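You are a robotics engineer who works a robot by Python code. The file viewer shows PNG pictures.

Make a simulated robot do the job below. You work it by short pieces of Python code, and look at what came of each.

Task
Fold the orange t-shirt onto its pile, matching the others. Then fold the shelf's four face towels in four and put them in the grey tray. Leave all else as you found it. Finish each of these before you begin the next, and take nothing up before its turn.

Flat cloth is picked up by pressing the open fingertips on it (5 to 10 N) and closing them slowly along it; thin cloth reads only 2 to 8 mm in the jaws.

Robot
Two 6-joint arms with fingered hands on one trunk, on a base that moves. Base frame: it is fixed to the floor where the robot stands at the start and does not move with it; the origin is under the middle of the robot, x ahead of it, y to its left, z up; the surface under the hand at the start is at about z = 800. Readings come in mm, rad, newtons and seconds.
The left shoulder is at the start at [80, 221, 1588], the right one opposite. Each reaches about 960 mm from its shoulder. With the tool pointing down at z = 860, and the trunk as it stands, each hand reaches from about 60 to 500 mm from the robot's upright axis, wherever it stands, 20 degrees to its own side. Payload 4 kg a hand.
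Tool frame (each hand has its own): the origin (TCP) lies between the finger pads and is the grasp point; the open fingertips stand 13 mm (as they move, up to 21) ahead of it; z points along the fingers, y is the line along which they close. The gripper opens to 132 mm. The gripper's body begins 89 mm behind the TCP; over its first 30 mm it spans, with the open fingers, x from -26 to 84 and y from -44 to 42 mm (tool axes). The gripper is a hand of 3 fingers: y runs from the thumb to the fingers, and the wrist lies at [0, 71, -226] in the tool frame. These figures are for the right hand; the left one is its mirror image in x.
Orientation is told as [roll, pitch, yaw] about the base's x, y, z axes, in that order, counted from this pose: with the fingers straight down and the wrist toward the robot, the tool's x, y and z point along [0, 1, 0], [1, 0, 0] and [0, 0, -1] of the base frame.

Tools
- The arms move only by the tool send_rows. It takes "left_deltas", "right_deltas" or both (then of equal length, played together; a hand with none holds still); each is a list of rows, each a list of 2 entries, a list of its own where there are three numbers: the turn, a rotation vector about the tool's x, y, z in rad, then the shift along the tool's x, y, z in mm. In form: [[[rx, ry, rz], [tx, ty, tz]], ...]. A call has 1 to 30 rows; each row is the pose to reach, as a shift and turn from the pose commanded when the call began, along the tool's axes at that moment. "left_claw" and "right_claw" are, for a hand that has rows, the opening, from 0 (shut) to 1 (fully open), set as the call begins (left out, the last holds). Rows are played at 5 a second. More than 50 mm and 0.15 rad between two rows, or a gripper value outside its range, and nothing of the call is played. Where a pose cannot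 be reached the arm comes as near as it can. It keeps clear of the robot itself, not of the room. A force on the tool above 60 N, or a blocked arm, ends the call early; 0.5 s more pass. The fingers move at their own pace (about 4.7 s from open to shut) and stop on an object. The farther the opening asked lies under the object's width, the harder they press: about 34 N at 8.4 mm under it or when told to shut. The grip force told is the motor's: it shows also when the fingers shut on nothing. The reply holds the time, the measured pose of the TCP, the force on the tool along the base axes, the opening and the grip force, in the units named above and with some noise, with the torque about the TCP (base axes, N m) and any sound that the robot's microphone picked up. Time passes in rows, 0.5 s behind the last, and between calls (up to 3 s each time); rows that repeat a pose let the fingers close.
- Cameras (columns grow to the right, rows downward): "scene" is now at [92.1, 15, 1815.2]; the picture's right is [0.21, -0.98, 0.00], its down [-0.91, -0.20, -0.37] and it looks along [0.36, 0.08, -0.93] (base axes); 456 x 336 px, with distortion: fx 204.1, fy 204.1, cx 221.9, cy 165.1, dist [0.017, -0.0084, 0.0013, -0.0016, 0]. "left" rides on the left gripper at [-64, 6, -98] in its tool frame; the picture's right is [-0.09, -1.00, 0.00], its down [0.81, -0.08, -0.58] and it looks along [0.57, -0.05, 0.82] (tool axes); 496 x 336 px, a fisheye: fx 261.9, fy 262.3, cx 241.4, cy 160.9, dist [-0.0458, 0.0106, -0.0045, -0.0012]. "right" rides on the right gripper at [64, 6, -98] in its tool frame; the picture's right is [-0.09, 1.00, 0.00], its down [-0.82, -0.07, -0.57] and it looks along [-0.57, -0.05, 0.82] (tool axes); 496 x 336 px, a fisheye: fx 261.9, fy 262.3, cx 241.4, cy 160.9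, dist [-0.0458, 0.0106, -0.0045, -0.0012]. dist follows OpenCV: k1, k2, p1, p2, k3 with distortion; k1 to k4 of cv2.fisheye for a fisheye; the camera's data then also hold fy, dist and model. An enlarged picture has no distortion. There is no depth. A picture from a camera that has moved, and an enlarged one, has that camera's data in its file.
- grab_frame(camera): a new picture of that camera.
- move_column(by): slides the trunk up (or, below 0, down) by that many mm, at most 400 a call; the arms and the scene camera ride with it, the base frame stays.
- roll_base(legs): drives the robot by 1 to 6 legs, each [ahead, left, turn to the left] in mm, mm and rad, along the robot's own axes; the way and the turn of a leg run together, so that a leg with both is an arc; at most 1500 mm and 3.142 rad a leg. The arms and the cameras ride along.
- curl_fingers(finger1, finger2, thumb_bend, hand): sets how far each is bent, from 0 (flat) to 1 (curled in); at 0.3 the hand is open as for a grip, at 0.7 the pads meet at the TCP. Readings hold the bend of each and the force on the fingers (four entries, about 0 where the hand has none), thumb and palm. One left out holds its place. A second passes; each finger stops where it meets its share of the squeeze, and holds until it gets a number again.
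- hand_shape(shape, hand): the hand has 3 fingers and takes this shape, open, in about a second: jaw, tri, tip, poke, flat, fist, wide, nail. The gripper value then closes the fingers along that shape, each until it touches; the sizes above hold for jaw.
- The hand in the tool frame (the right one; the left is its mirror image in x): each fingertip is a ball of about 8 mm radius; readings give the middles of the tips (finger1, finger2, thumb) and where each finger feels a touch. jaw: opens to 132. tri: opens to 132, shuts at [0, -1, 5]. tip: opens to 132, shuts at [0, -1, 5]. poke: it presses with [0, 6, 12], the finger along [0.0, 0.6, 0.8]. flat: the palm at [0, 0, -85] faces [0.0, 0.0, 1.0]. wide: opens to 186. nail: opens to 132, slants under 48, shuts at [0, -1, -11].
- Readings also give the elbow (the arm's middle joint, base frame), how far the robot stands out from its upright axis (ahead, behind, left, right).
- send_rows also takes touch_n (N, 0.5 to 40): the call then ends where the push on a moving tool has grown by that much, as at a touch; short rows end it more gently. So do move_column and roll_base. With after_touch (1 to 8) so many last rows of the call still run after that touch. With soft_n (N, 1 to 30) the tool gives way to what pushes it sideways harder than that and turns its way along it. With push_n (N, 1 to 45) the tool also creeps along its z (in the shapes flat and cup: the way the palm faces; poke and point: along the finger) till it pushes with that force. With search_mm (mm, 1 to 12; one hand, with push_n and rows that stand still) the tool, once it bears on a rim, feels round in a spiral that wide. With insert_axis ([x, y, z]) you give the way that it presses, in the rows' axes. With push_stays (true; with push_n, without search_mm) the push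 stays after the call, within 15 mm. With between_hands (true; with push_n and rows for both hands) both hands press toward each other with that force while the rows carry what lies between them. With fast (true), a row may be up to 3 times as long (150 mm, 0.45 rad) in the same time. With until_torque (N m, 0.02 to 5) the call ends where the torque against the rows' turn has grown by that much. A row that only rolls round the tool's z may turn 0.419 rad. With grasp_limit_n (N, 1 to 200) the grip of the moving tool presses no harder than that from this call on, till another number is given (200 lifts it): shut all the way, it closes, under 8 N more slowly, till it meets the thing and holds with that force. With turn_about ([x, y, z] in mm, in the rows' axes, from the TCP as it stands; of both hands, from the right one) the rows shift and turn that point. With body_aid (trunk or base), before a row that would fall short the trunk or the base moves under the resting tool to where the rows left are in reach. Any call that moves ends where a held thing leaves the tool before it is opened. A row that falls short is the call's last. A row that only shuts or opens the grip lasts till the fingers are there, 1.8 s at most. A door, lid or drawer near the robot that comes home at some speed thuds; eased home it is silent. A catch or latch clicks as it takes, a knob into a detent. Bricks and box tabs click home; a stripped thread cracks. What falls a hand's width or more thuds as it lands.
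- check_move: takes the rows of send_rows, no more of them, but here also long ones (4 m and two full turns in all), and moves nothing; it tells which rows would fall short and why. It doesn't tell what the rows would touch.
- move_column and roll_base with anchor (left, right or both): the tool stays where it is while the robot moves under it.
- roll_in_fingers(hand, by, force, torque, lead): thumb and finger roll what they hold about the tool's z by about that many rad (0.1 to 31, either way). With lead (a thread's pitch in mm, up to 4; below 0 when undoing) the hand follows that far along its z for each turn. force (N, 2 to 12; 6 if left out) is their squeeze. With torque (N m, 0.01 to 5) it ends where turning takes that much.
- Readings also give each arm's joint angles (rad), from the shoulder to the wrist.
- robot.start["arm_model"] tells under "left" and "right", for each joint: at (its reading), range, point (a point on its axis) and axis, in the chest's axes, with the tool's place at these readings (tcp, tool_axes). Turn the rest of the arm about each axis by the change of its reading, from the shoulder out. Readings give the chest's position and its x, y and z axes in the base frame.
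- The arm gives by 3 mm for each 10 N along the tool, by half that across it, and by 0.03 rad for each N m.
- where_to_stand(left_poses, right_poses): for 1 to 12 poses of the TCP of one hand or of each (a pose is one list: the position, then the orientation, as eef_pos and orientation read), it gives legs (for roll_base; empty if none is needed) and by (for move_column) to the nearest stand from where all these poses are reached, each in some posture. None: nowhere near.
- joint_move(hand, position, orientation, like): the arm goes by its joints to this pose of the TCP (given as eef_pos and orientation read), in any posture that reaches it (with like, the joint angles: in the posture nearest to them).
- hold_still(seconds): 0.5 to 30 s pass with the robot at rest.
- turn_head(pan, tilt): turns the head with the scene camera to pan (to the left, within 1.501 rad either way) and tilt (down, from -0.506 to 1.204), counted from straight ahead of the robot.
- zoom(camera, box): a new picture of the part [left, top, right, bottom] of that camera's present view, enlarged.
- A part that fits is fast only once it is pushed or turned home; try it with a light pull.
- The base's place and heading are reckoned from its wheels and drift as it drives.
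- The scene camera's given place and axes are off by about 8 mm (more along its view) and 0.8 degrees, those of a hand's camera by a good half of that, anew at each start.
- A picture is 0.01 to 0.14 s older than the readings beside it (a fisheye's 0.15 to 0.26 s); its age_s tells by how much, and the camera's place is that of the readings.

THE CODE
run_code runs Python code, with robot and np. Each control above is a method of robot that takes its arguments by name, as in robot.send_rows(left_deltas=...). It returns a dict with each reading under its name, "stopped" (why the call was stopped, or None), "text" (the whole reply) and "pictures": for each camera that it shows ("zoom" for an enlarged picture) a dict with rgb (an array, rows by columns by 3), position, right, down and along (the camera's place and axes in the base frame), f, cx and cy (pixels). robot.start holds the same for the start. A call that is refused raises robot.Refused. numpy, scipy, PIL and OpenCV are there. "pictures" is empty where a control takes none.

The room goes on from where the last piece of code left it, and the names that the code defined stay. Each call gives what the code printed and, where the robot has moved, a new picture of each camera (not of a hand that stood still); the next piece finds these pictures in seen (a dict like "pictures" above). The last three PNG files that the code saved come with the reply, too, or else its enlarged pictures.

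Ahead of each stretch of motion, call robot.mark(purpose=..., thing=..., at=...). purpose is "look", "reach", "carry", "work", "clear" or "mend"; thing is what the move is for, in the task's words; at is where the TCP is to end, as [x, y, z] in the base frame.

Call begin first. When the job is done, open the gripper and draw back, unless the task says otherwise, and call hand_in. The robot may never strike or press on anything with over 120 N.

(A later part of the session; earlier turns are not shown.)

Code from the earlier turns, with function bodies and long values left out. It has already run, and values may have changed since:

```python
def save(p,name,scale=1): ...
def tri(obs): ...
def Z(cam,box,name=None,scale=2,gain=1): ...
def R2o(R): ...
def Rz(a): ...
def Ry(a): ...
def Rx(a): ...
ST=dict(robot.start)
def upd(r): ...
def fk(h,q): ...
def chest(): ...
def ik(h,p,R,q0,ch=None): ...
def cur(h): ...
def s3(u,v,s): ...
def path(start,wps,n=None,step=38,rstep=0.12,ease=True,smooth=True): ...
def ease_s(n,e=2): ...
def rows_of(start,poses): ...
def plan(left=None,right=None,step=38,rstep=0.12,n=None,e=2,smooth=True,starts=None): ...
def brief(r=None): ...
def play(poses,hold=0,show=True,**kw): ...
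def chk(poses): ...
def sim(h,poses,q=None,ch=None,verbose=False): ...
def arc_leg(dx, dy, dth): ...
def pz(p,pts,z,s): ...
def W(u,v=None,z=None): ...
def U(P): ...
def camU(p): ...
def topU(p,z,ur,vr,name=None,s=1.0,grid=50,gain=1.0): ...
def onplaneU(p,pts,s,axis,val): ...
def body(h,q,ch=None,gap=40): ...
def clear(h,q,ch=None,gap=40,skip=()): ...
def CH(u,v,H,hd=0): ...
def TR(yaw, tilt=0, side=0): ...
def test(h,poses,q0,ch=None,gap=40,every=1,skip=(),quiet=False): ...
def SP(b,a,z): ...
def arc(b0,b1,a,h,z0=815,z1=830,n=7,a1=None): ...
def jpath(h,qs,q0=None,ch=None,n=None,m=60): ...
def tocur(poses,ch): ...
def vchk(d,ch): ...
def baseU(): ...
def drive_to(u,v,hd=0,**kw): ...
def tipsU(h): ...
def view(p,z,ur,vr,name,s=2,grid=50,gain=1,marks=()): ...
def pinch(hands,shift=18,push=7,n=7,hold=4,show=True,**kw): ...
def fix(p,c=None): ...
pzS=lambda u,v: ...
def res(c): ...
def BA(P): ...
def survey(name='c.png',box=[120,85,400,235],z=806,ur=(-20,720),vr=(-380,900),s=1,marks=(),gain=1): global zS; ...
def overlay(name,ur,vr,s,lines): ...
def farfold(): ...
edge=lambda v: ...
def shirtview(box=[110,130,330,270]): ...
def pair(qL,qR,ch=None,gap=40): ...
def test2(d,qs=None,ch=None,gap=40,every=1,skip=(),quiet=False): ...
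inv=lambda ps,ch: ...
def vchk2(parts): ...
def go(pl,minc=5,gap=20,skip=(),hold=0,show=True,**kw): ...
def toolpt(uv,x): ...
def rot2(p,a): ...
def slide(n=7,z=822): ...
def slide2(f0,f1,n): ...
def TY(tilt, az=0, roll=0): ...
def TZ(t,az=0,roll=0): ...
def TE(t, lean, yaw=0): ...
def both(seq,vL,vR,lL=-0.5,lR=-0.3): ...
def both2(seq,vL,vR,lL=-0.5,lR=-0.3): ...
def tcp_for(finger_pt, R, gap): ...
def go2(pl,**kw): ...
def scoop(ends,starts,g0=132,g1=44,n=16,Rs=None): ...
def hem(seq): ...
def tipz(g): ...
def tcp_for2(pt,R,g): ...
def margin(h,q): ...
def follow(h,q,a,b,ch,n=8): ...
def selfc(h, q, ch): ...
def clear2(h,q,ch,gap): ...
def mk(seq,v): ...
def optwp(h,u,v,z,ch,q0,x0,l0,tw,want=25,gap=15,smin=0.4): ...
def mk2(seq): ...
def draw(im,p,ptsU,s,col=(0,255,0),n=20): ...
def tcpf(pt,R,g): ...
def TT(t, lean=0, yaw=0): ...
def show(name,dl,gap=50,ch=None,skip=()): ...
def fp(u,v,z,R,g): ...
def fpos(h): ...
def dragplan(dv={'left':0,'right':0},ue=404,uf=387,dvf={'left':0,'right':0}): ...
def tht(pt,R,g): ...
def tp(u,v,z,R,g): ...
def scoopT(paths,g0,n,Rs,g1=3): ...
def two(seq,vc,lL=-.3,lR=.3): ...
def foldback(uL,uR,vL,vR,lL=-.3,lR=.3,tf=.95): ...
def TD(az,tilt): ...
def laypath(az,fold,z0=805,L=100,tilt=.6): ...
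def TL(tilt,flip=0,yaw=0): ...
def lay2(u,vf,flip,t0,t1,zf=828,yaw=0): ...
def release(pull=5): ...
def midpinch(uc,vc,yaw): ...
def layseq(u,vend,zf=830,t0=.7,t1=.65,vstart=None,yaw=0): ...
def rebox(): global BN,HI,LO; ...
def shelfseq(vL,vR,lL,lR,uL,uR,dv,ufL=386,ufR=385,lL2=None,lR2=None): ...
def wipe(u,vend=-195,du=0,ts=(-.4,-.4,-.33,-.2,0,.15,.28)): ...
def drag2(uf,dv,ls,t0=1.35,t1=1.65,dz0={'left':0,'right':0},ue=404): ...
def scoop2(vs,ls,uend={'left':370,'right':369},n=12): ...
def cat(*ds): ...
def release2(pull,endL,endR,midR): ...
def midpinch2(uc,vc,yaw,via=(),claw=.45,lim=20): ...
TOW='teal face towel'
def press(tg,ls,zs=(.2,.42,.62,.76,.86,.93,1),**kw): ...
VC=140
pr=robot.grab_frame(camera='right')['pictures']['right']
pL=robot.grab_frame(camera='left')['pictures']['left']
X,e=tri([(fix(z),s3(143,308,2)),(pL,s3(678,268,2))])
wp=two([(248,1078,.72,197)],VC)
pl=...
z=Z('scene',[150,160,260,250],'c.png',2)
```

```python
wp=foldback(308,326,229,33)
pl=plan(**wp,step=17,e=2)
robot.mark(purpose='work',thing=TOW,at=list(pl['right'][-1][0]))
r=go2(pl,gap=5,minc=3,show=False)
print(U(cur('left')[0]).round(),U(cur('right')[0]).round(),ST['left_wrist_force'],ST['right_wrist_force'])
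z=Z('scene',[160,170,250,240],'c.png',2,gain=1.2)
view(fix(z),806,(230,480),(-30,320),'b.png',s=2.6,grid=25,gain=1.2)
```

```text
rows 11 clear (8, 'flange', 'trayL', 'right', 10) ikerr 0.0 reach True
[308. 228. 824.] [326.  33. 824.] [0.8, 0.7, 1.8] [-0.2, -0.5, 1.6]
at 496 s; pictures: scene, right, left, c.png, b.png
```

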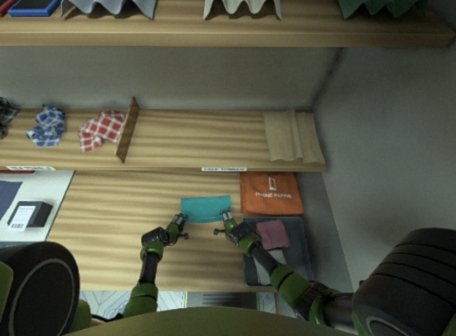

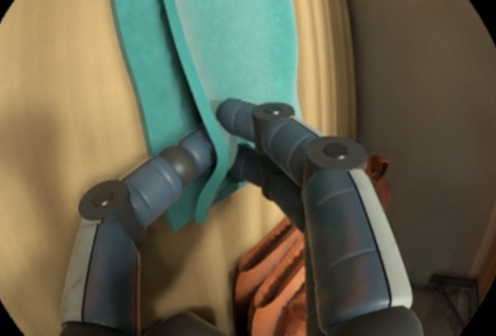

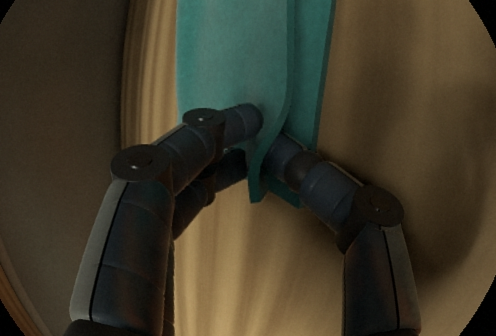

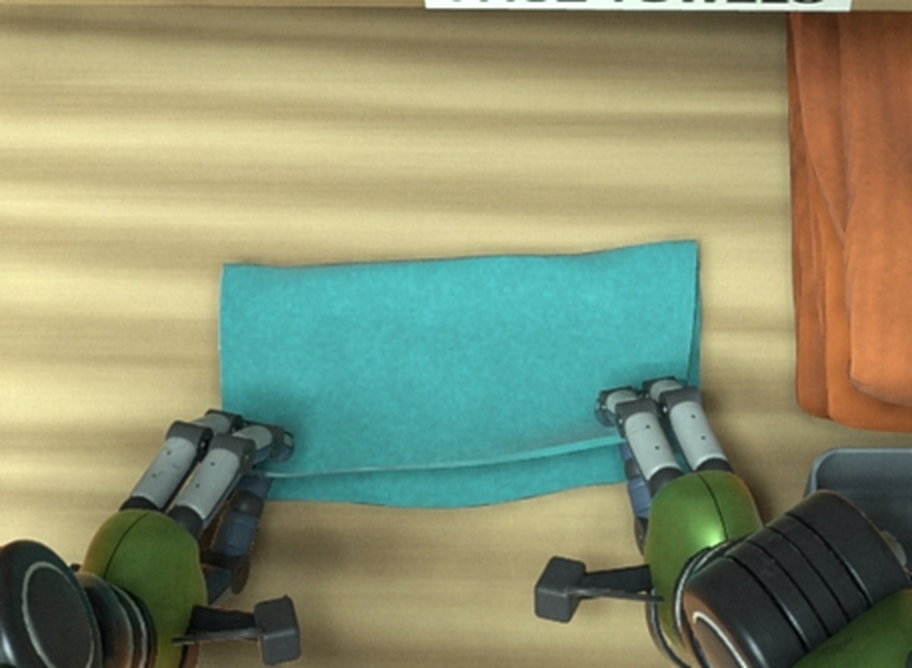

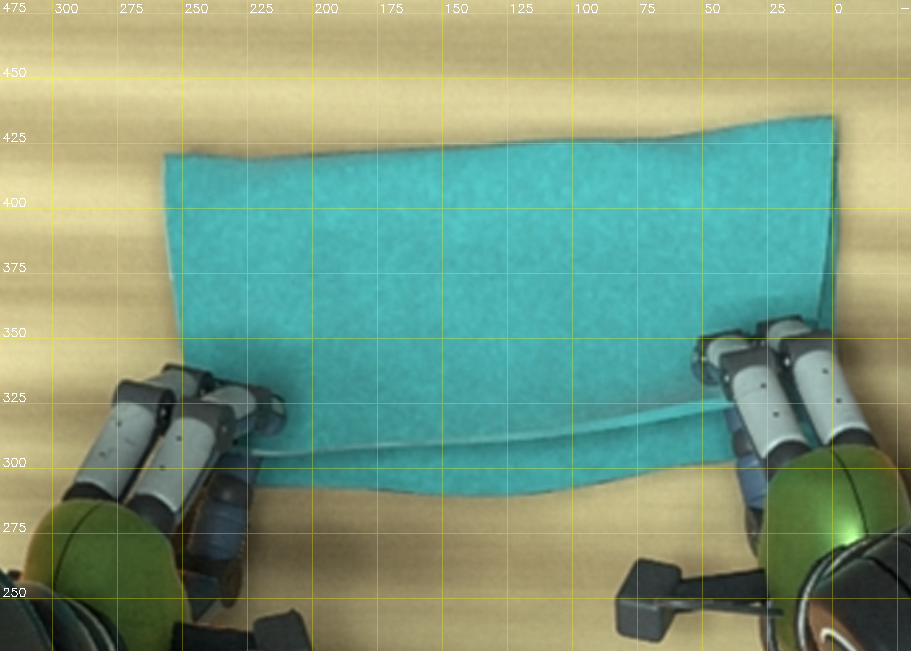

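```python
def release3(pull,endL,endR,midR,vx={'left':0,'right':0}):
    pl={}
    for h,l in(('left',-.3),('right',.27)):
        p,R=cur(h); x=U(p); pl[h]=[(W(x[0]-pull[h]*s,x[1]+vx[h]*s,x[2]+s),TT(.95-.08*s,l)) for s in (.3,.75,1)]
    p2={}
    for h,o,l in(('left',1,-.3),('right',-1,.27)):
        p,R=pl[h][-1]; t0=U(p+R@np.array([0,-9,4.])); z0=817
        p2[h]=[tp(t0[0]+du,t0[1]+o*dv,z0+dz,TT(t,l+(dv*.002 if h=='right' else 0)*o),g) for du,dv,dz,t,g in ((0,0,0,.85,3),(0,0,0,.82,9),(0,1,0,.77,15),(0,4,0,.72,20),(-1,12,0,.66,26),(-2,23,0,.6,26),(-4,35,1,.55,26),(-7,45,5,.5,26))]
    st={h:p2[h][-1] for h in p2}
    p3=plan(left=endL,right=midR+endR,starts=st,step=30,rstep=.13,e=2)
    return pl,cat(p2,p3)
endL=[(W(285,285,862),TT(.52,-.22)),(W(300,305,950),TT(.7,-.1))]
midR=[(W(302,-10,866),TT(.38,.16,-.1))]
endR=[(W(298,8,905),TT(.18,.12,-.7))]
p1,p2=release3({'left':6,'right':14},endL,endR,midR,vx={'left':1,'right':-2})
test2(cat(p1,p2),gap=26,quiet=True); vchk2([(cat(p1,p2),None)]);
```

```text
max err 0.0 jump 0.12 {'left': (47, 'flange', 'table'), 'right': (10, 'fing', 'pile'), 'pair': (86, 'cam', 'cam')}
every row is in reach
at 496 s; pictures: scene
```

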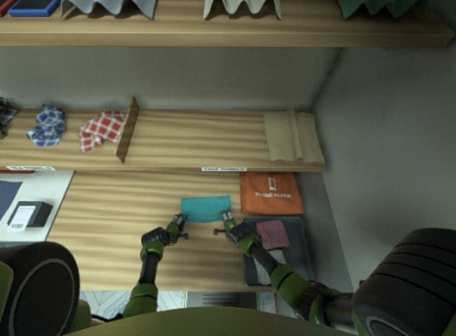

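```python
robot.mark(purpose='work',thing=TOW,at=list(p1['right'][-1][0]))
r=go2(p1,gap=5,minc=3,show=False)
robot.mark(purpose='clear',thing=TOW,at=list(p2['right'][-1][0]))
r=go2(p2,gap=26,minc=3,left_claw=.2,right_claw=.2,show=False)
z=Z('scene',[160,170,250,240],'c.png',2,gain=1.2)
view(fix(z),806,(230,480),(-30,320),'b.png',s=2.6,grid=25,gain=1.2)
```

```text
rows 3 clear (11, 'flange', 'trayL', 'right', 0) ikerr 0.0 reach True
rows 17 clear (10, 'fing', 'pile', 'right', 7) ikerr 0.0 reach True
at 501 s; pictures: scene, right, left, c.png, b.png
```

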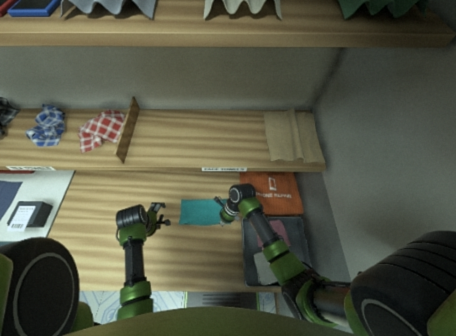

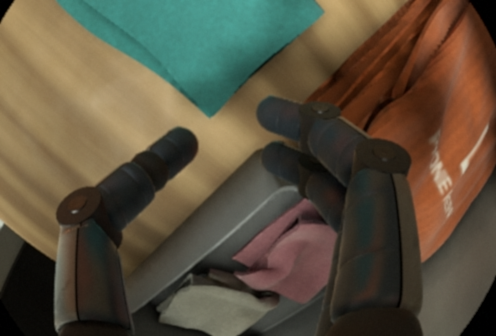

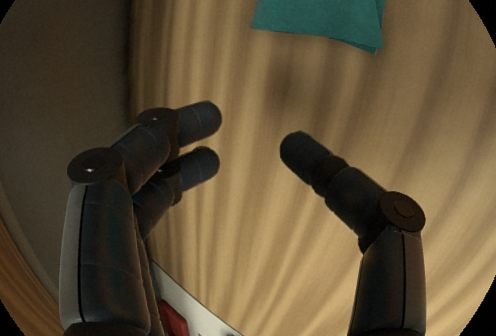

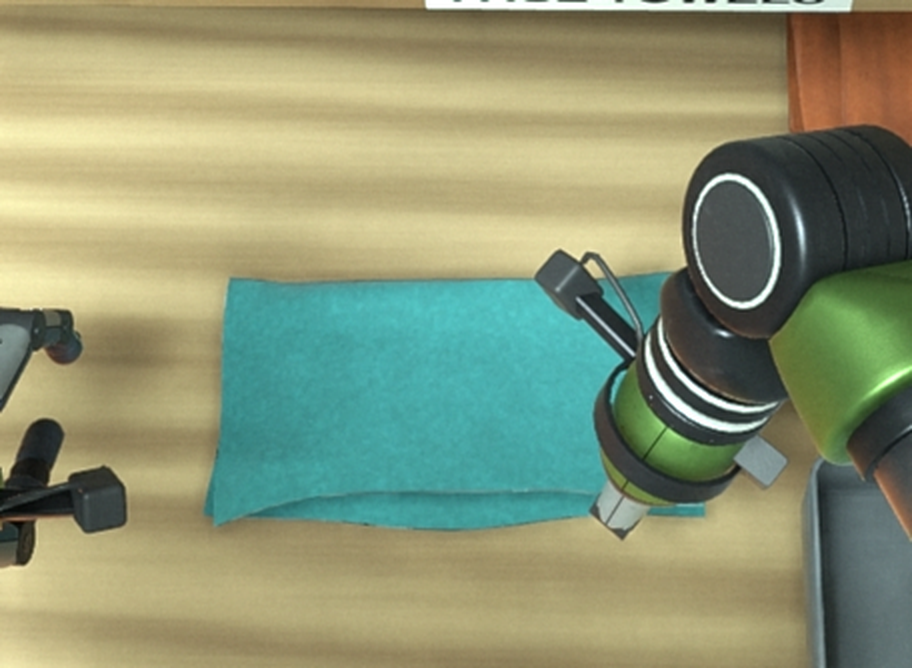

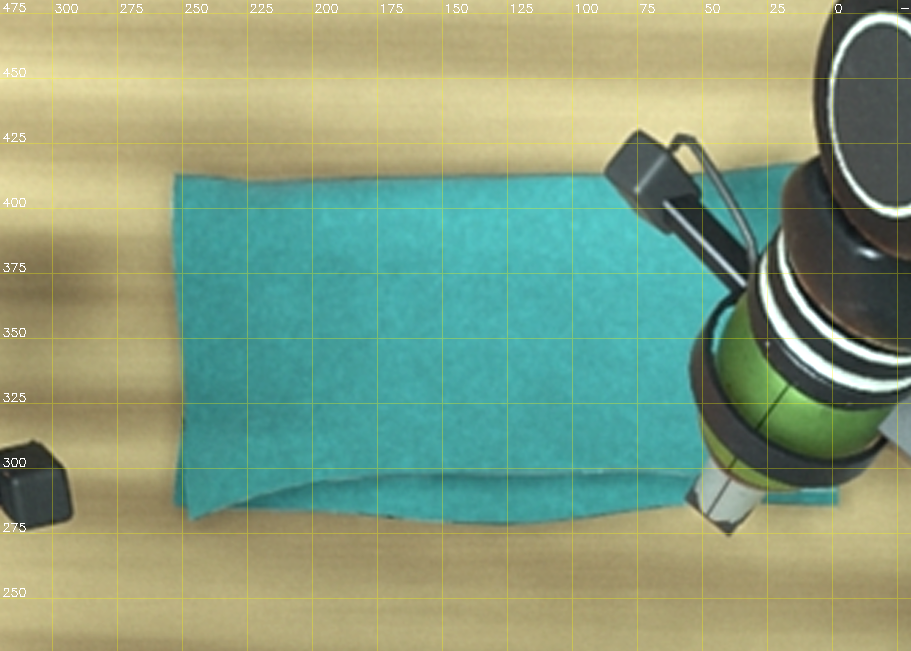

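```python
r=midpinch2(348,121,0,via=[(W(326,85,882),TL(-.03,0,.2))])
z=Z('scene',[160,170,250,240],'c.png',2,gain=1.2)
view(fix(z),806,(230,480),(-30,320),'b.png',s=2.6,grid=25,gain=1.2)
```

```text
rows 12 clear (18, 'flange', 'shelf', 'right', 6) ikerr 0.0 reach True
[[360.  85. 818.]
 [337.  84. 817.]
 [348. 159. 819.]] [0.2, 1.0, 0.4]
[350. 121. 820.] [[362. 108. 815.]
 [337. 109. 816.]
 [350. 130. 818.]] [0.4, -0.3, 6.6] 11.5 20.4 None
at 510 s; pictures: scene, right, c.png, b.png
```

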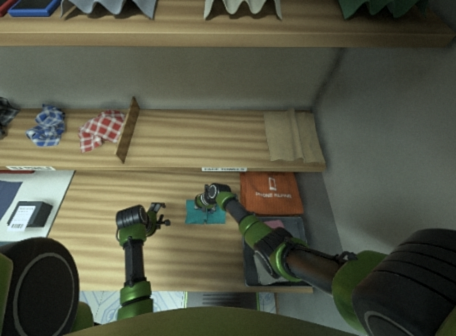

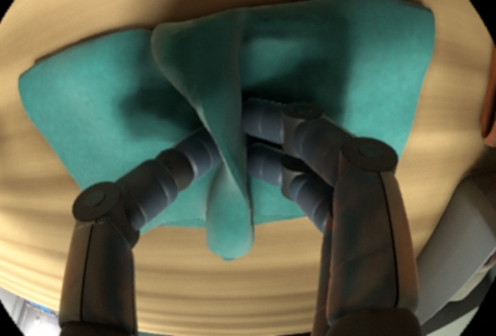

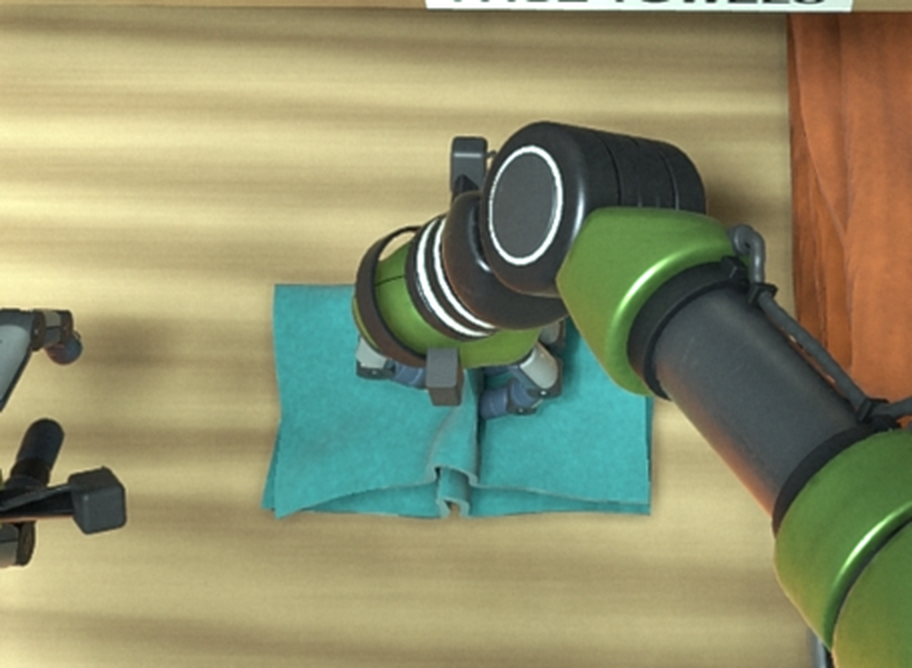

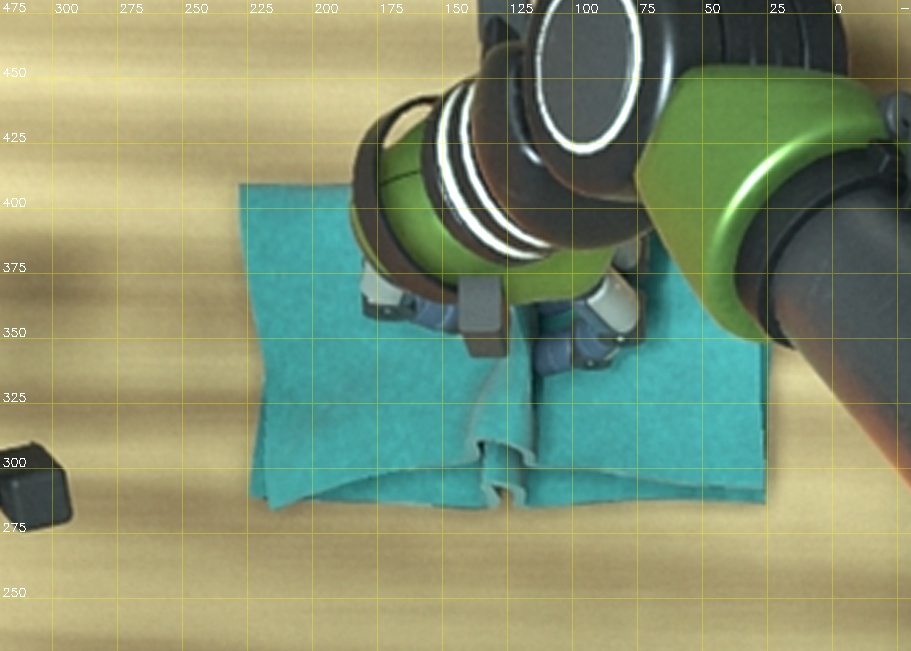

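```python
wp=[(W(335,121,838),TL(0)),(W(329,121,880),TL(0)),(W(325,119,938),TL(0)),(W(285,100,976),TL(-.1)),(W(210,65,988),TL(-.27)),(W(138,36,982),TL(-.38))]
pl=plan(right=wp,step=25,e=3)
robot.mark(purpose='carry',thing=TOW,at=list(W(104,-195,854)))
r=go2(pl,gap=10,minc=8,show=False)
print(U(cur('right')[0]).round(),ST['right_finger_gap'])
z=Z('scene',[195,200,325,296],'c.png',2,gain=1.2)
```

```text
rows 17 clear (14, 'wrist', 'shelf', 'right', 5) ikerr 0.0 reach True
[137.  35. 980.] 10.8
at 515 s; pictures: scene, right, c.png
```

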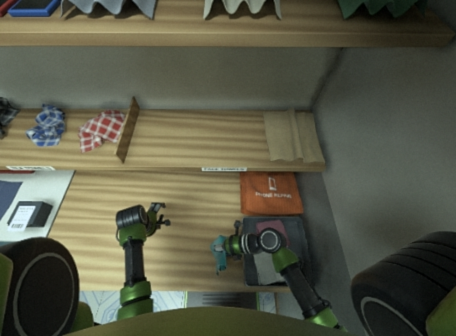

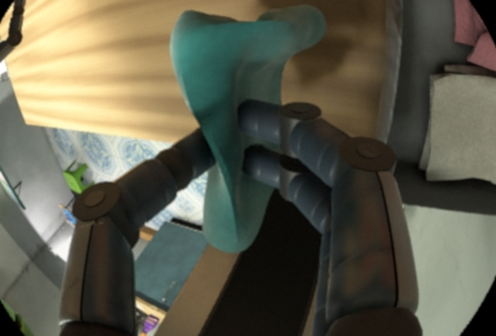

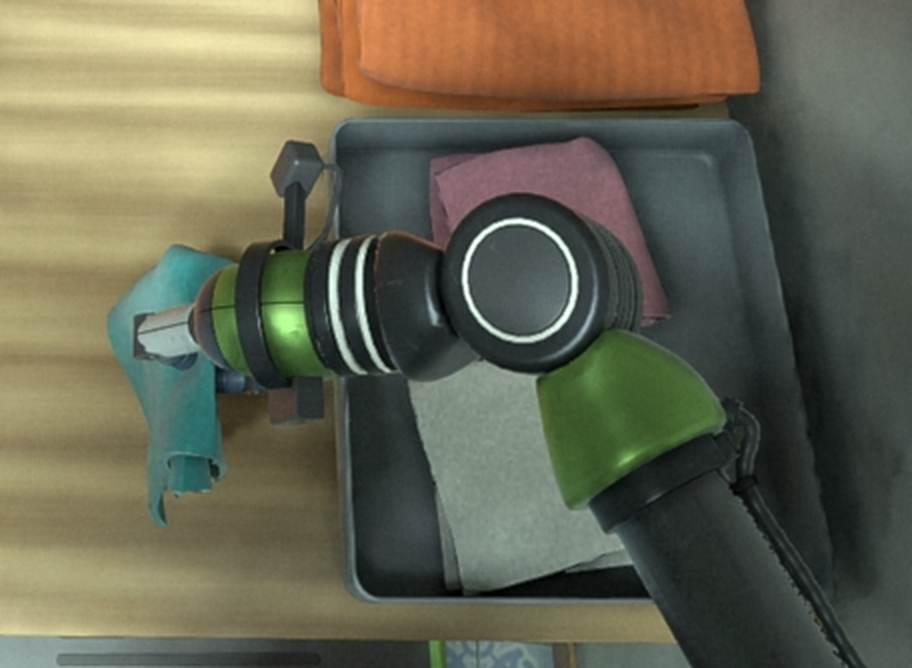

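```python
wp=[(W(u,v,z),TL(t)) for u,v,z,t in ((115,6,952,-.38),(110,-28,935,-.33),(108,-68,918,-.2),(108,-113,894,0),(108,-158,873,.16),(108,-198,856,.32))]
pl=plan(right=wp,step=17,rstep=.08,e=2)
r=go2(pl,gap=10,minc=8,show=False)
print(U(cur('right')[0]).round(),ST['right_finger_gap'],ST['right_wrist_force'],ST['right_joint angles'],tipsU('right').round())
z=Z('scene',[235,200,325,290],'c.png',2,gain=1.3)
r=robot.grab_frame(camera='right'); save(r['pictures']['right'],'b.png',2)
```

```text
rows 18 clear (28, 'upper', 'right', 'right', 0) ikerr 0.0 reach True
[ 110. -198.  856.] 10.6 [0.4, 0.6, 0.6] [0.182, -0.635, 0.0, 1.82, 0.398, -1.272, 1.257] [[ 121. -213.  855.]
 [  98. -212.  855.]
 [ 110. -190.  850.]]
at 519 s; pictures: scene, right, c.png, b.png
```

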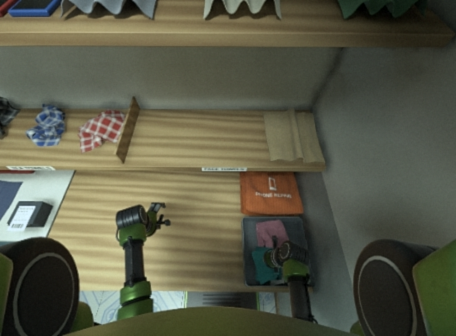

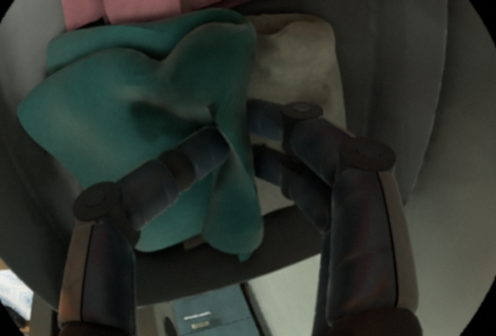

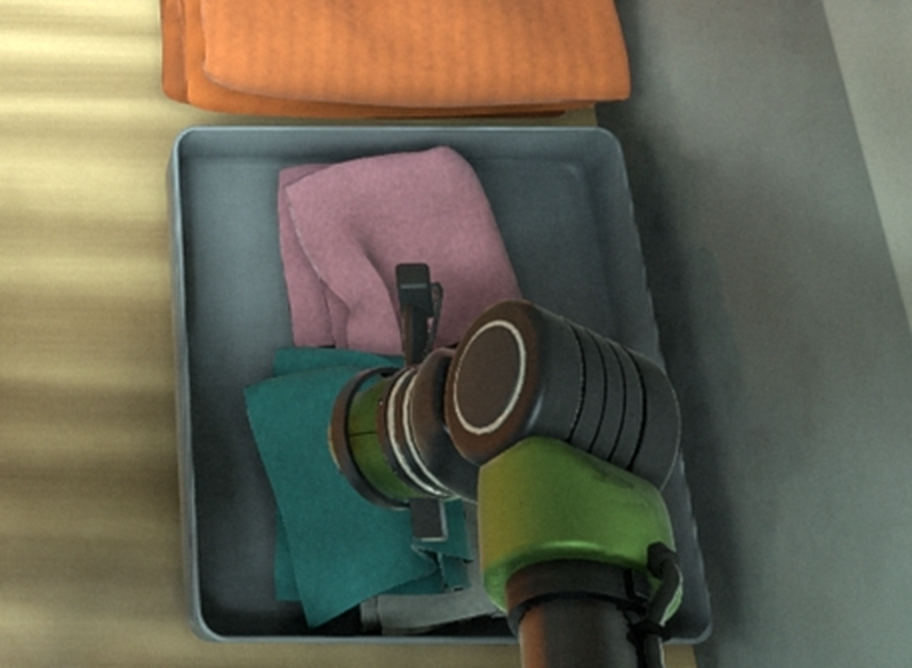

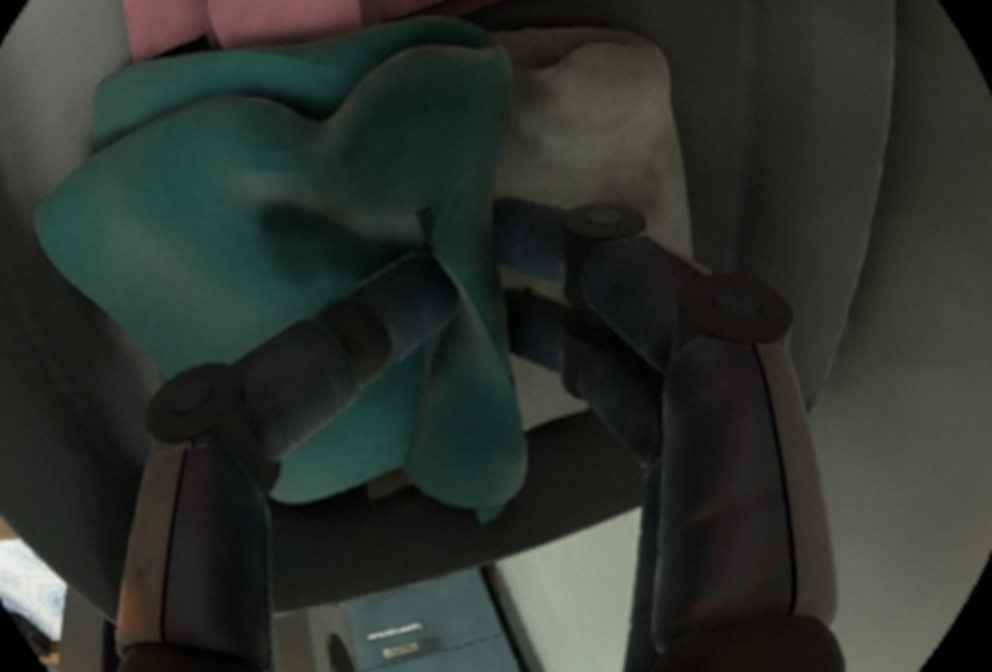

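```python
seq=[(110,-191,852,.33,15),(110,-194,855,.35,20),(110,-200,858,.40,26),(110,-208,859,.45,31),(110,-217,859,.50,37),(110,-226,859,.55,42),(110,-234,862,.59,46),(110,-238,873,.62,52),(113,-231,896,.59,58),(124,-208,922,.51,63),(145,-178,944,.39,70),(167,-153,955,.27,70),(177,-143,958,.22,70)]
pl={'right':[tp(u,v,z,TL(t),g) for u,v,z,t,g in seq]}
robot.mark(purpose='clear',thing=TOW,at=list(pl['right'][-1][0]))
r=go2(pl,gap=55,minc=3,right_claw=.53,show=False)
print(U(cur('right')[0]).round(), ST['right_wrist_force'],ST['right_finger_gap'])
z=Z('scene',[235,200,325,290],'a.png',2,gain=1.3)
z2=Z('right',[50,0,330,230],'b.png',2,gain=1.7)
z3=Z('scene',[235,205,325,295])
view(fix(z3),820,(10,320),(-350,-40),'c.png',s=3,grid=25,gain=1.5)
```

```text
rows 13 clear (36, 'fing', 'right', 'right', 7) ikerr 0.0 reach True
[ 177. -185.  971.] [0.3, 0.1, -0.7] 70.4
at 522 s; pictures: scene, right, a.png, b.png, c.png
```

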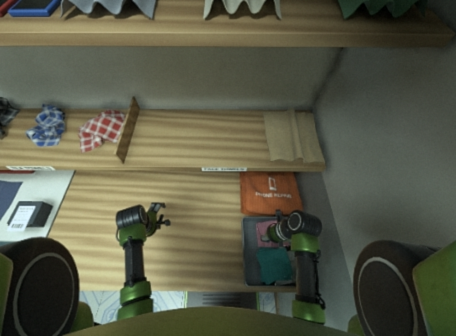

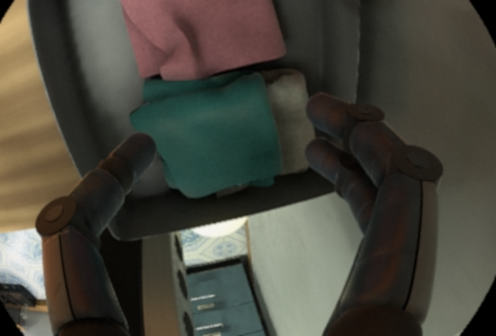

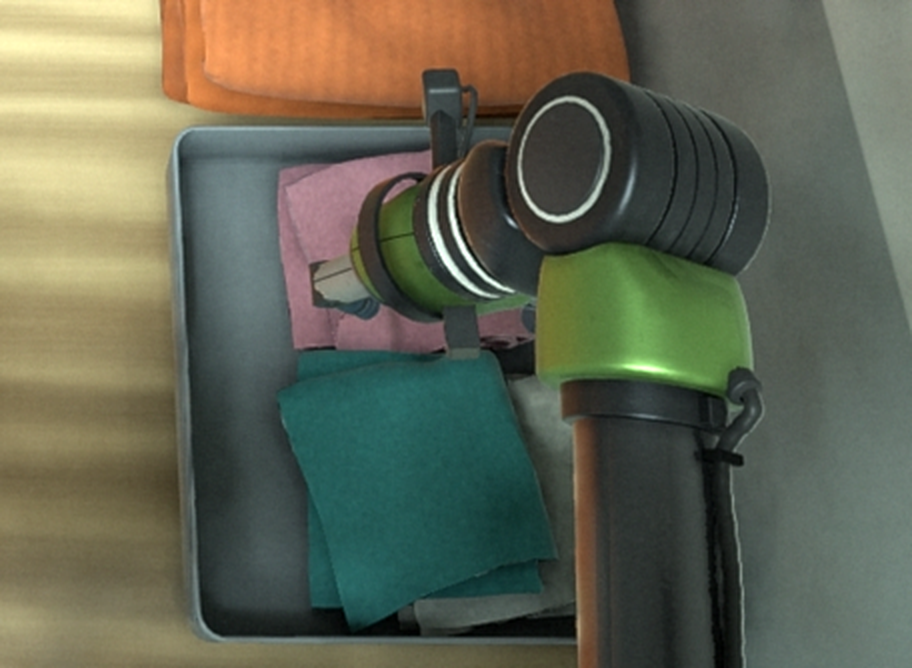

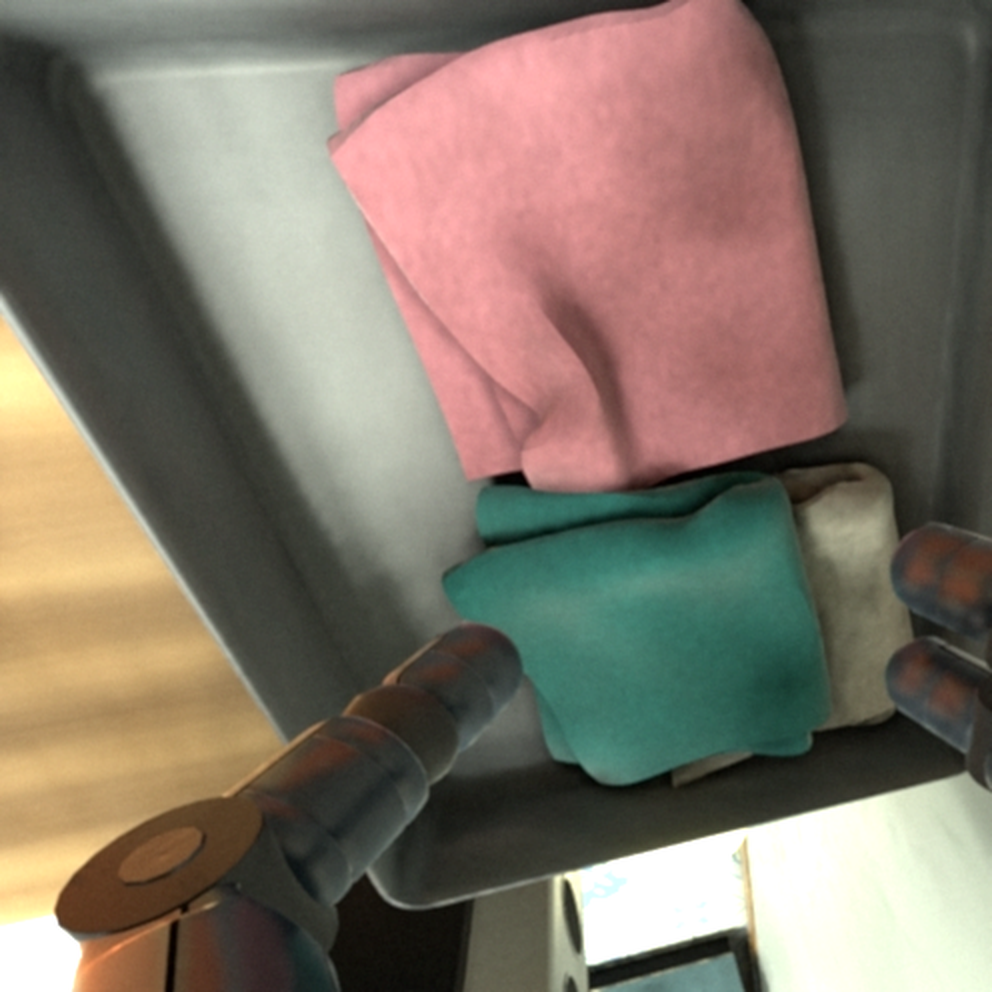

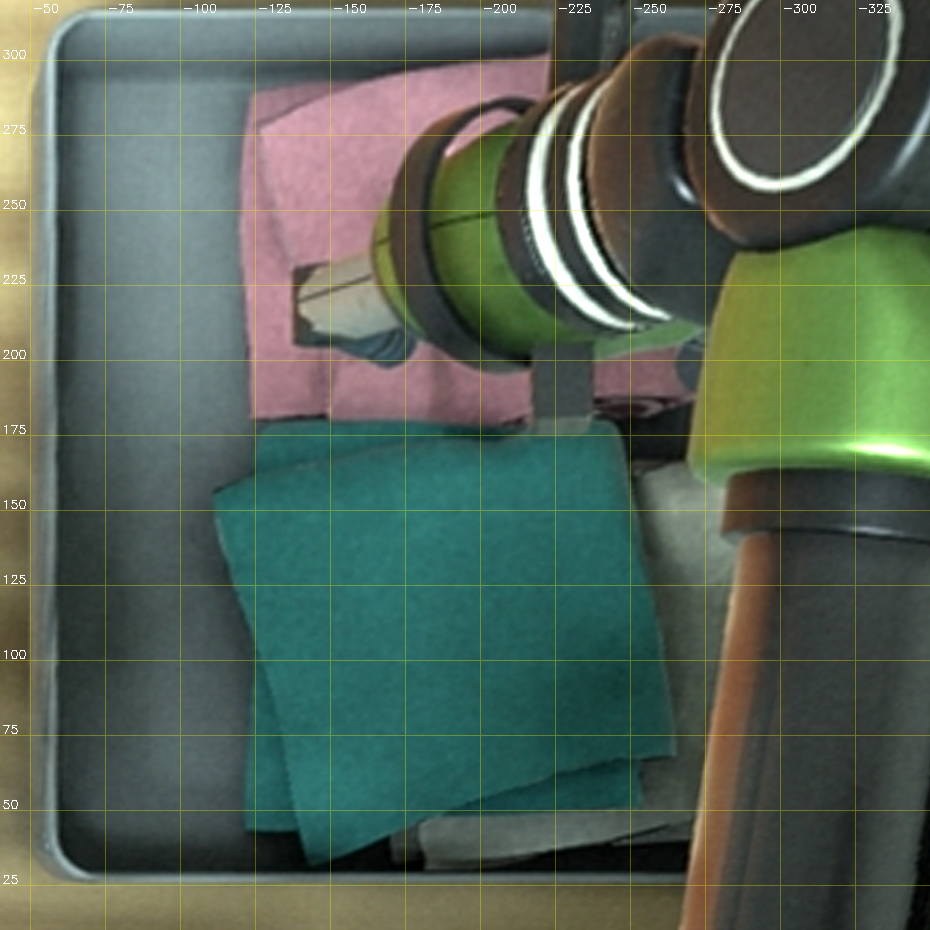

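```python
TOW='khaki face towel'
z=Z('scene',[245,95,340,175],'a.png',2,gain=1.3)
view(fix(z),1166,(380,720),(-380,-70),'c.png',s=2.6,grid=25,gain=1.3)
```

```text
at 522 s; pictures: a.png, c.png
```

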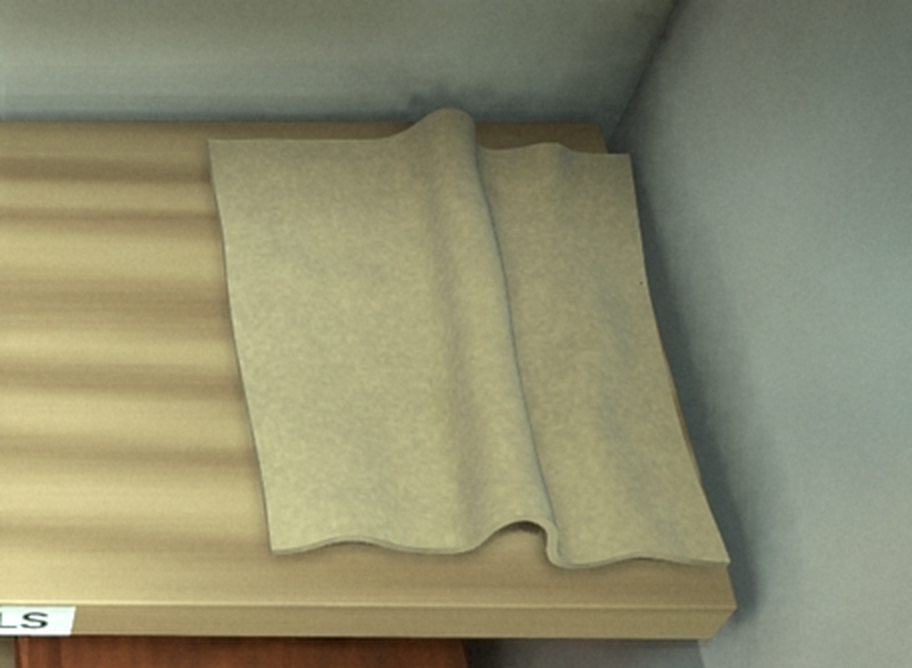

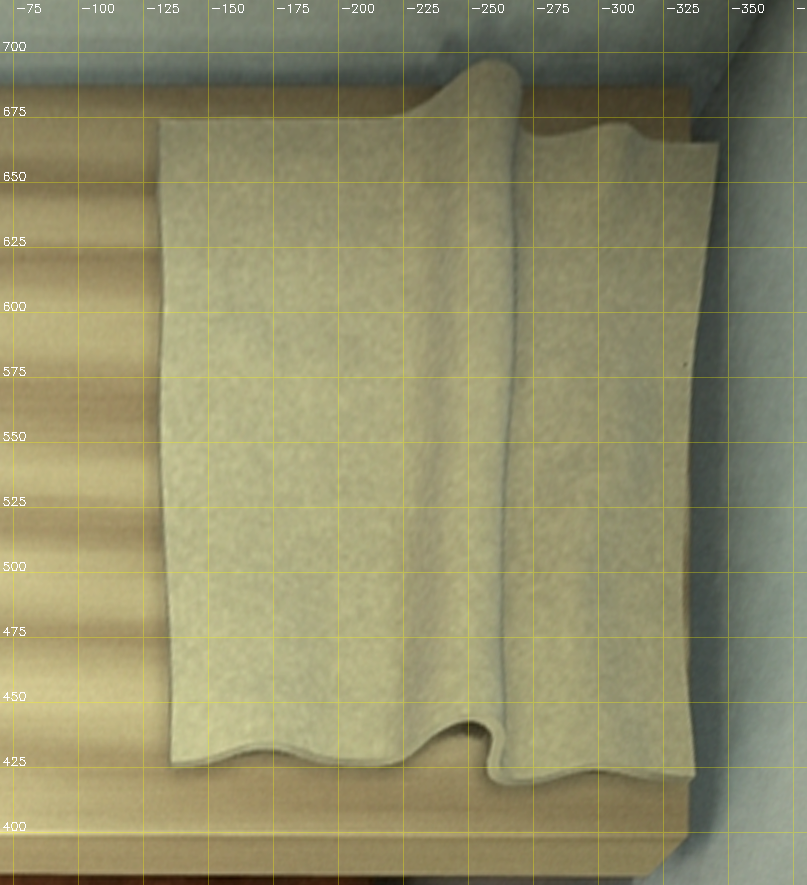

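```python
lL,lR=-.55,-.27
ap=dict(left=[fp(u,v,z,TT(t,l),70) for u,v,z,t,l in ((335,150,1080,1.0,-.3),(362,-50,1170,1.25,-.5),(392,-125,1192,1.33,lL),(430,-150,1193,1.35,lL),(460,-159,1191,1.35,lL))],
        right=[(W(235,-185,1015),TT(.45,.02,-.7))]+[fp(u,v,z,TT(t,l),70) for u,v,z,t,l in ((335,-232,1112,1.0,-.12),(362,-270,1172,1.25,-.24),(392,-290,1192,1.33,lR),(430,-301,1192,1.35,lR),(456,-305,1190,1.35,lR))])
pl=plan(**ap,step=44,rstep=.135,e=3)
print(len(pl['left']))
q=test2(pl,gap=70,every=2)
dg={'left':shelfseq(-159,-305,lL,lR,460,456,85,389,389,-.45,-.1)['left'],'right':shelfseq(-159,-305,lL,lR,460,456,50,389,389,-.45,-.1)['right']}
rest=cat(dg,two([(370,1167,1.35,188)],-165,-.45,-.1),two([(355,1168,1.3,188)],-80,-.4,.1),two([(340,1166,1.22,188)],20,-.33,.25),two([(315,1152,1.08,189)],100),two([(280,1112,.85,190)],135),two([(250,1078,.72,192)],145))
test2(rest,qs=q,gap=50)
vchk2([(cat(pl,rest),None)]);
```

```text
21
 l [300 299 954] [ 0.27 -0.43  1.95  0.09 -1.54 -0.35] e0 (139, 'fing', 'shelf') r [ 179 -184  972] [ 0.13 -0.54  2.13  0.46 -1.66  1.43] e0 (66, 'wrist', 'right') (266, 'upper', 'upper')
 l [300 267 977] [ 0.18 -0.48  2.03  0.13 -1.5  -0.3 ] e0 (126, 'fing', 'shelf') r [ 188 -183  978] [ 0.08 -0.52  2.14  0.42 -1.71  1.34] e0 (74, 'wrist', 'right') (281, 'upper', 'upper')
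 l [ 301  214 1011] [-0.01 -0.54  2.13  0.17 -1.41 -0.17] e0 (101, 'fing', 'shelf') r [ 204 -183  990] [ 0.01 -0.5   2.16  0.35 -1.78  1.17] e0 (86, 'wrist', 'right') (257, 'cam', 'flange')
 l [ 306  160 1042] [-0.24 -0.57  2.18  0.16 -1.31 -0.  ] e0 (75, 'fing', 'shelf') r [ 222 -184 1004] [-0.03 -0.48  2.19  0.26 -1.86  0.96] e0 (94, 'wrist', 'right') (204, 'cam', 'cam')
 l [ 315  105 1069] [-0.46 -0.53  2.2   0.1  -1.27  0.17] e0 (53, 'fing', 'shelf') r [ 240 -186 1019] [-0.07 -0.48  2.22  0.15 -1.88  0.74] e0 (91, 'upper', 'right') (149, 'cam', 'cam')
 l [ 325   48 1095] [-0.64 -0.45  2.19  0.03 -1.26  0.3 ] e0 (39, 'fing', 'shelf') r [ 261 -196 1035] [-0.07 -0.54  2.27  0.03 -1.74  0.53] e0 (89, 'upper', 'right') (103, 'cam', 'cam')
 l [ 336  -10 1118] [-0.78 -0.35  2.15 -0.04 -1.24  0.38] e0 (30, 'fing', 'shelf') r [ 284 -213 1055] [ 0.01 -0.59  2.3  -0.05 -1.56  0.25] e0 (84, 'fing', 'shelf') (73, 'cam', 'cam')
 l [ 350  -67 1137] [-0.87 -0.23  2.08 -0.1  -1.23  0.43] e0 (22, 'fing', 'shelf') r [ 311 -234 1083] [ 0.17 -0.61  2.31 -0.05 -1.37 -0.07] e0 (53, 'fing', 'shelf') (50, 'cam', 'cam')
 l [ 377 -122 1151] [-0.91 -0.09  1.95 -0.14 -1.2   0.42] e0 (22, 'fing', 'shelf') r [ 346 -271 1135] [ 0.24 -0.59  2.33 -0.07 -1.18 -0.02] e0 (27, 'fing', 'shelf') (19, 'cam', 'cam')
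 l [ 424 -150 1152] [-0.86  0.04  1.81 -0.12 -1.16  0.37] e0 (7, 'fing', 'shelf') r [ 411 -299 1151] [ 0.28 -0.41  2.23 -0.04 -1.16 -0.03] e0 (12, 'fing', 'shelf') (19, 'cam', 'cam')
 l [ 446 -156 1150] [-0.83  0.09  1.74 -0.1  -1.15  0.34] e0 (5, 'fing', 'shelf') r [ 442 -304 1149] [ 0.26 -0.32  2.16 -0.05 -1.18 -0.01] e0 (7, 'fing', 'shelf') (22, 'cam', 'cam')
max err 0.0 jump 0.17 {'left': (5, 'fing', 'shelf'), 'right': (6, 'fing', 'shelf'), 'pair': (17, 'cam', 'cam')}
 l [ 446 -156 1130] [-0.83  0.08  1.69 -0.11 -1.09  0.35] e0 (-9, 'fing', 'shelf') r [ 442 -304 1130] [ 0.26 -0.33  2.11 -0.05 -1.12 -0.01] e0 (-8, 'fing', 'shelf') (22, 'cam', 'cam')
 l [ 432 -135 1129] [-0.85  0.    1.74 -0.2  -1.02  0.4 ] e0 (-9, 'fing', 'shelf') r [ 428 -291 1129] [ 0.28 -0.4   2.11  0.01 -0.98 -0.07] e0 (-8, 'fing', 'shelf') (29, 'cam', 'cam')
 l [ 417 -114 1128] [-0.87 -0.07  1.78 -0.3  -0.95  0.46] e0 (-8, 'fing', 'shelf') r [ 415 -279 1128] [ 0.29 -0.46  2.11  0.09 -0.85 -0.15] e0 (-8, 'fing', 'shelf') (37, 'cam', 'cam')
 l [ 402  -93 1128] [-0.89 -0.15  1.81 -0.42 -0.88  0.55] e0 (-8, 'fing', 'shelf') r [ 401 -267 1128] [ 0.31 -0.52  2.09  0.2  -0.71 -0.26] e0 (-8, 'fing', 'shelf') (45, 'cam', 'cam')
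 l [ 388  -72 1132] [-0.92 -0.21  1.84 -0.55 -0.82  0.66] e0 (-2, 'fing', 'shelf') r [ 387 -255 1132] [ 0.33 -0.57  2.08  0.34 -0.6  -0.41] e0 (1, 'fing', 'shelf') (53, 'cam', 'cam')
 l [ 370  -71 1167] [-0.89 -0.18  2.09 -0.22 -1.26  0.48] e0 (24, 'fing', 'shelf') r [ 370 -259 1167] [ 0.34 -0.54  2.36  0.14 -1.18 -0.26] e0 (23, 'fing', 'shelf') (59, 'cam', 'cam')
 l [ 355   14 1168] [-0.74 -0.35  2.26 -0.13 -1.29  0.38] e0 (37, 'fing', 'shelf') r [ 355 -174 1168] [ 0.12 -0.6   2.42  0.15 -1.24 -0.22] e0 (40, 'fing', 'shelf') (70, 'cam', 'cam')
 l [ 340  114 1166] [-0.43 -0.52  2.4   0.04 -1.34  0.15] e0 (44, 'fing', 'shelf') r [ 340  -74 1166] [-0.28 -0.57  2.43  0.05 -1.33  0.07] e0 (45, 'fing', 'shelf') (77, 'cam', 'cam')
 l [ 315  195 1152] [-0.02 -0.58  2.47  0.22 -1.52 -0.19] e0 (55, 'fing', 'shelf') r [ 315    6 1152] [-0.62 -0.46  2.4  -0.02 -1.52  0.38] e0 (23, 'upper', 'right') (81, 'cam', 'cam')
 l [ 280  230 1112] [ 0.19 -0.56  2.43  0.26 -1.78 -0.33] e0 (82, 'fing', 'shelf') r [ 280   40 1112] [-0.73 -0.39  2.33  0.09 -1.69  0.54] e0 (29, 'upper', 'right') (82, 'cam', 'cam')
 l [ 250  241 1078] [ 0.25 -0.57  2.37  0.23 -1.86 -0.39] e0 (115, 'fing', 'shelf') r [ 250   49 1078] [-0.77 -0.39  2.27  0.17 -1.72  0.61] e0 (25, 'upper', 'right') (84, 'cam', 'cam')
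max err 0.0 jump 0.58 {'left': (-9, 'fing', 'shelf'), 'right': (-8, 'fing', 'shelf'), 'pair': (22, 'cam', 'cam')}
Traceback (most recent call last):
  File "code232", line 10, in <module>
    vchk2([(cat(pl,rest),None)]);
    ~~~~~^^^^^^^^^^^^^^^^^^^^^^^
  File "code33", line 18, in vchk2
    r=robot.check_move(**{h+'_deltas':rows_of(cur(h),ps) for h,ps in d.items()})
Refused: the rows must be a list of 1 to 30 entries
at 522 s; pictures: none, as the robot has not moved
```

```python
ap=dict(left=[fp(u,v,z,TT(t,l),70) for u,v,z,t,l in ((335,150,1080,1.0,-.3),(362,-30,1170,1.25,-.5),(392,-112,1192,1.33,lL),(430,-146,1193,1.35,lL),(460,-159,1191,1.35,lL))],
        right=[(W(235,-185,1015),TT(.45,.02,-.7))]+[fp(u,v,z,TT(t,l),70) for u,v,z,t,l in ((335,-226,1112,1.0,-.14),(364,-258,1172,1.25,-.26),(394,-284,1192,1.33,lR),(430,-299,1192,1.35,lR),(456,-305,1190,1.35,lR))])
pl=plan(**ap,step=44,rstep=.135,e=3)
q=test2(pl,gap=70,quiet=True)
vchk2([(pl,None)]);
dg={'left':shelfseq(-159,-305,lL,lR,460,456,98,389,389,-.48,-.2)['left'],'right':shelfseq(-159,-305,lL,lR,460,456,62,389,389,-.48,-.2)['right']}
rest=cat(dg,two([(370,1167,1.35,188)],-153,-.48,-.2),two([(355,1168,1.3,188)],-70,-.42,.05),two([(340,1166,1.22,188)],20,-.33,.25),two([(315,1152,1.08,189)],100),two([(280,1112,.85,190)],135),two([(250,1078,.72,192)],145))
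test2(rest,qs=q,gap=50,skip=('shelf',))
vchk2([(cat({h:pl[h][::2] for h in pl},rest),None)]);
```

```text
max err 0.0 jump 0.16 {'left': (5, 'fing', 'shelf'), 'right': (6, 'fing', 'shelf'), 'pair': (15, 'cam', 'cam')}
every row is in reach
 l [ 446 -156 1130] [-0.83  0.08  1.69 -0.11 -1.09  0.35] e0 (134, 'fing', 'brk1') r [ 442 -304 1130] [ 0.26 -0.33  2.11 -0.05 -1.12 -0.01] e0 (15, 'fing', 'right') (22, 'cam', 'cam')
 l [ 432 -132 1129] [-0.84 -0.01  1.75 -0.18 -1.02  0.38] e0 (159, 'fing', 'brk1') r [ 428 -288 1129] [ 0.24 -0.4   2.11 -0.04 -0.98  0.01] e0 (30, 'fing', 'right') (29, 'cam', 'cam')
 l [ 417 -108 1128] [-0.85 -0.09  1.8  -0.27 -0.94  0.42] e0 (186, 'fing', 'brk1') r [ 415 -273 1128] [ 0.21 -0.47  2.11 -0.04 -0.84  0.03] e0 (43, 'wrist', 'right') (36, 'cam', 'cam')
 l [ 403  -83 1128] [-0.86 -0.17  1.83 -0.37 -0.85  0.48] e0 (210, 'fing', 'pile') r [ 401 -257 1128] [ 0.17 -0.53  2.09 -0.06 -0.69  0.07] e0 (55, 'wrist', 'right') (44, 'cam', 'cam')
 l [ 388  -59 1132] [-0.87 -0.25  1.87 -0.48 -0.78  0.56] e0 (211, 'fing', 'pile') r [ 388 -242 1132] [ 0.12 -0.58  2.08 -0.1  -0.56  0.14] e0 (66, 'wrist', 'right') (51, 'cam', 'cam')
 l [ 370  -59 1167] [-0.85 -0.22  2.11 -0.16 -1.23  0.41] e0 (247, 'cam', 'right') r [ 370 -247 1167] [ 0.15 -0.56  2.36 -0.07 -1.15  0.04] e0 (61, 'wrist', 'right') (56, 'cam', 'cam')
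 l [ 355   24 1168] [-0.69 -0.38  2.27 -0.08 -1.27  0.32] e0 (266, 'fing', 'pile') r [ 355 -164 1168] [-0.01 -0.6   2.42  0.03 -1.22 -0.03] e0 (88, 'wrist', 'right') (67, 'cam', 'cam')
 l [ 340  114 1166] [-0.43 -0.52  2.4   0.04 -1.34  0.15] e0 (254, 'wrist', 'div') r [ 340  -74 1166] [-0.28 -0.57  2.43  0.05 -1.33  0.07] e0 (53, 'upper', 'right') (77, 'cam', 'cam')
 l [ 315  195 1152] [-0.02 -0.58  2.47  0.22 -1.52 -0.19] e0 (198, 'fing', 'div') r [ 315    6 1152] [-0.62 -0.46  2.4  -0.02 -1.52  0.38] e0 (23, 'upper', 'right') (81, 'cam', 'cam')
 l [ 280  230 1112] [ 0.19 -0.56  2.43  0.26 -1.78 -0.33] e0 (181, 'fing', 'div') r [ 280   40 1112] [-0.73 -0.39  2.33  0.09 -1.69  0.54] e0 (29, 'upper', 'right') (82, 'cam', 'cam')
 l [ 250  241 1078] [ 0.25 -0.57  2.37  0.23 -1.86 -0.39] e0 (196, 'fing', 'div') r [ 250   49 1078] [-0.77 -0.39  2.27  0.17 -1.72  0.61] e0 (25, 'upper', 'right') (84, 'cam', 'cam')
max err 0.0 jump 0.59 {'left': (134, 'fing', 'brk1'), 'right': (15, 'fing', 'right'), 'pair': (22, 'cam', 'cam')}
every row is in reach
at 522 s; pictures: scene
```

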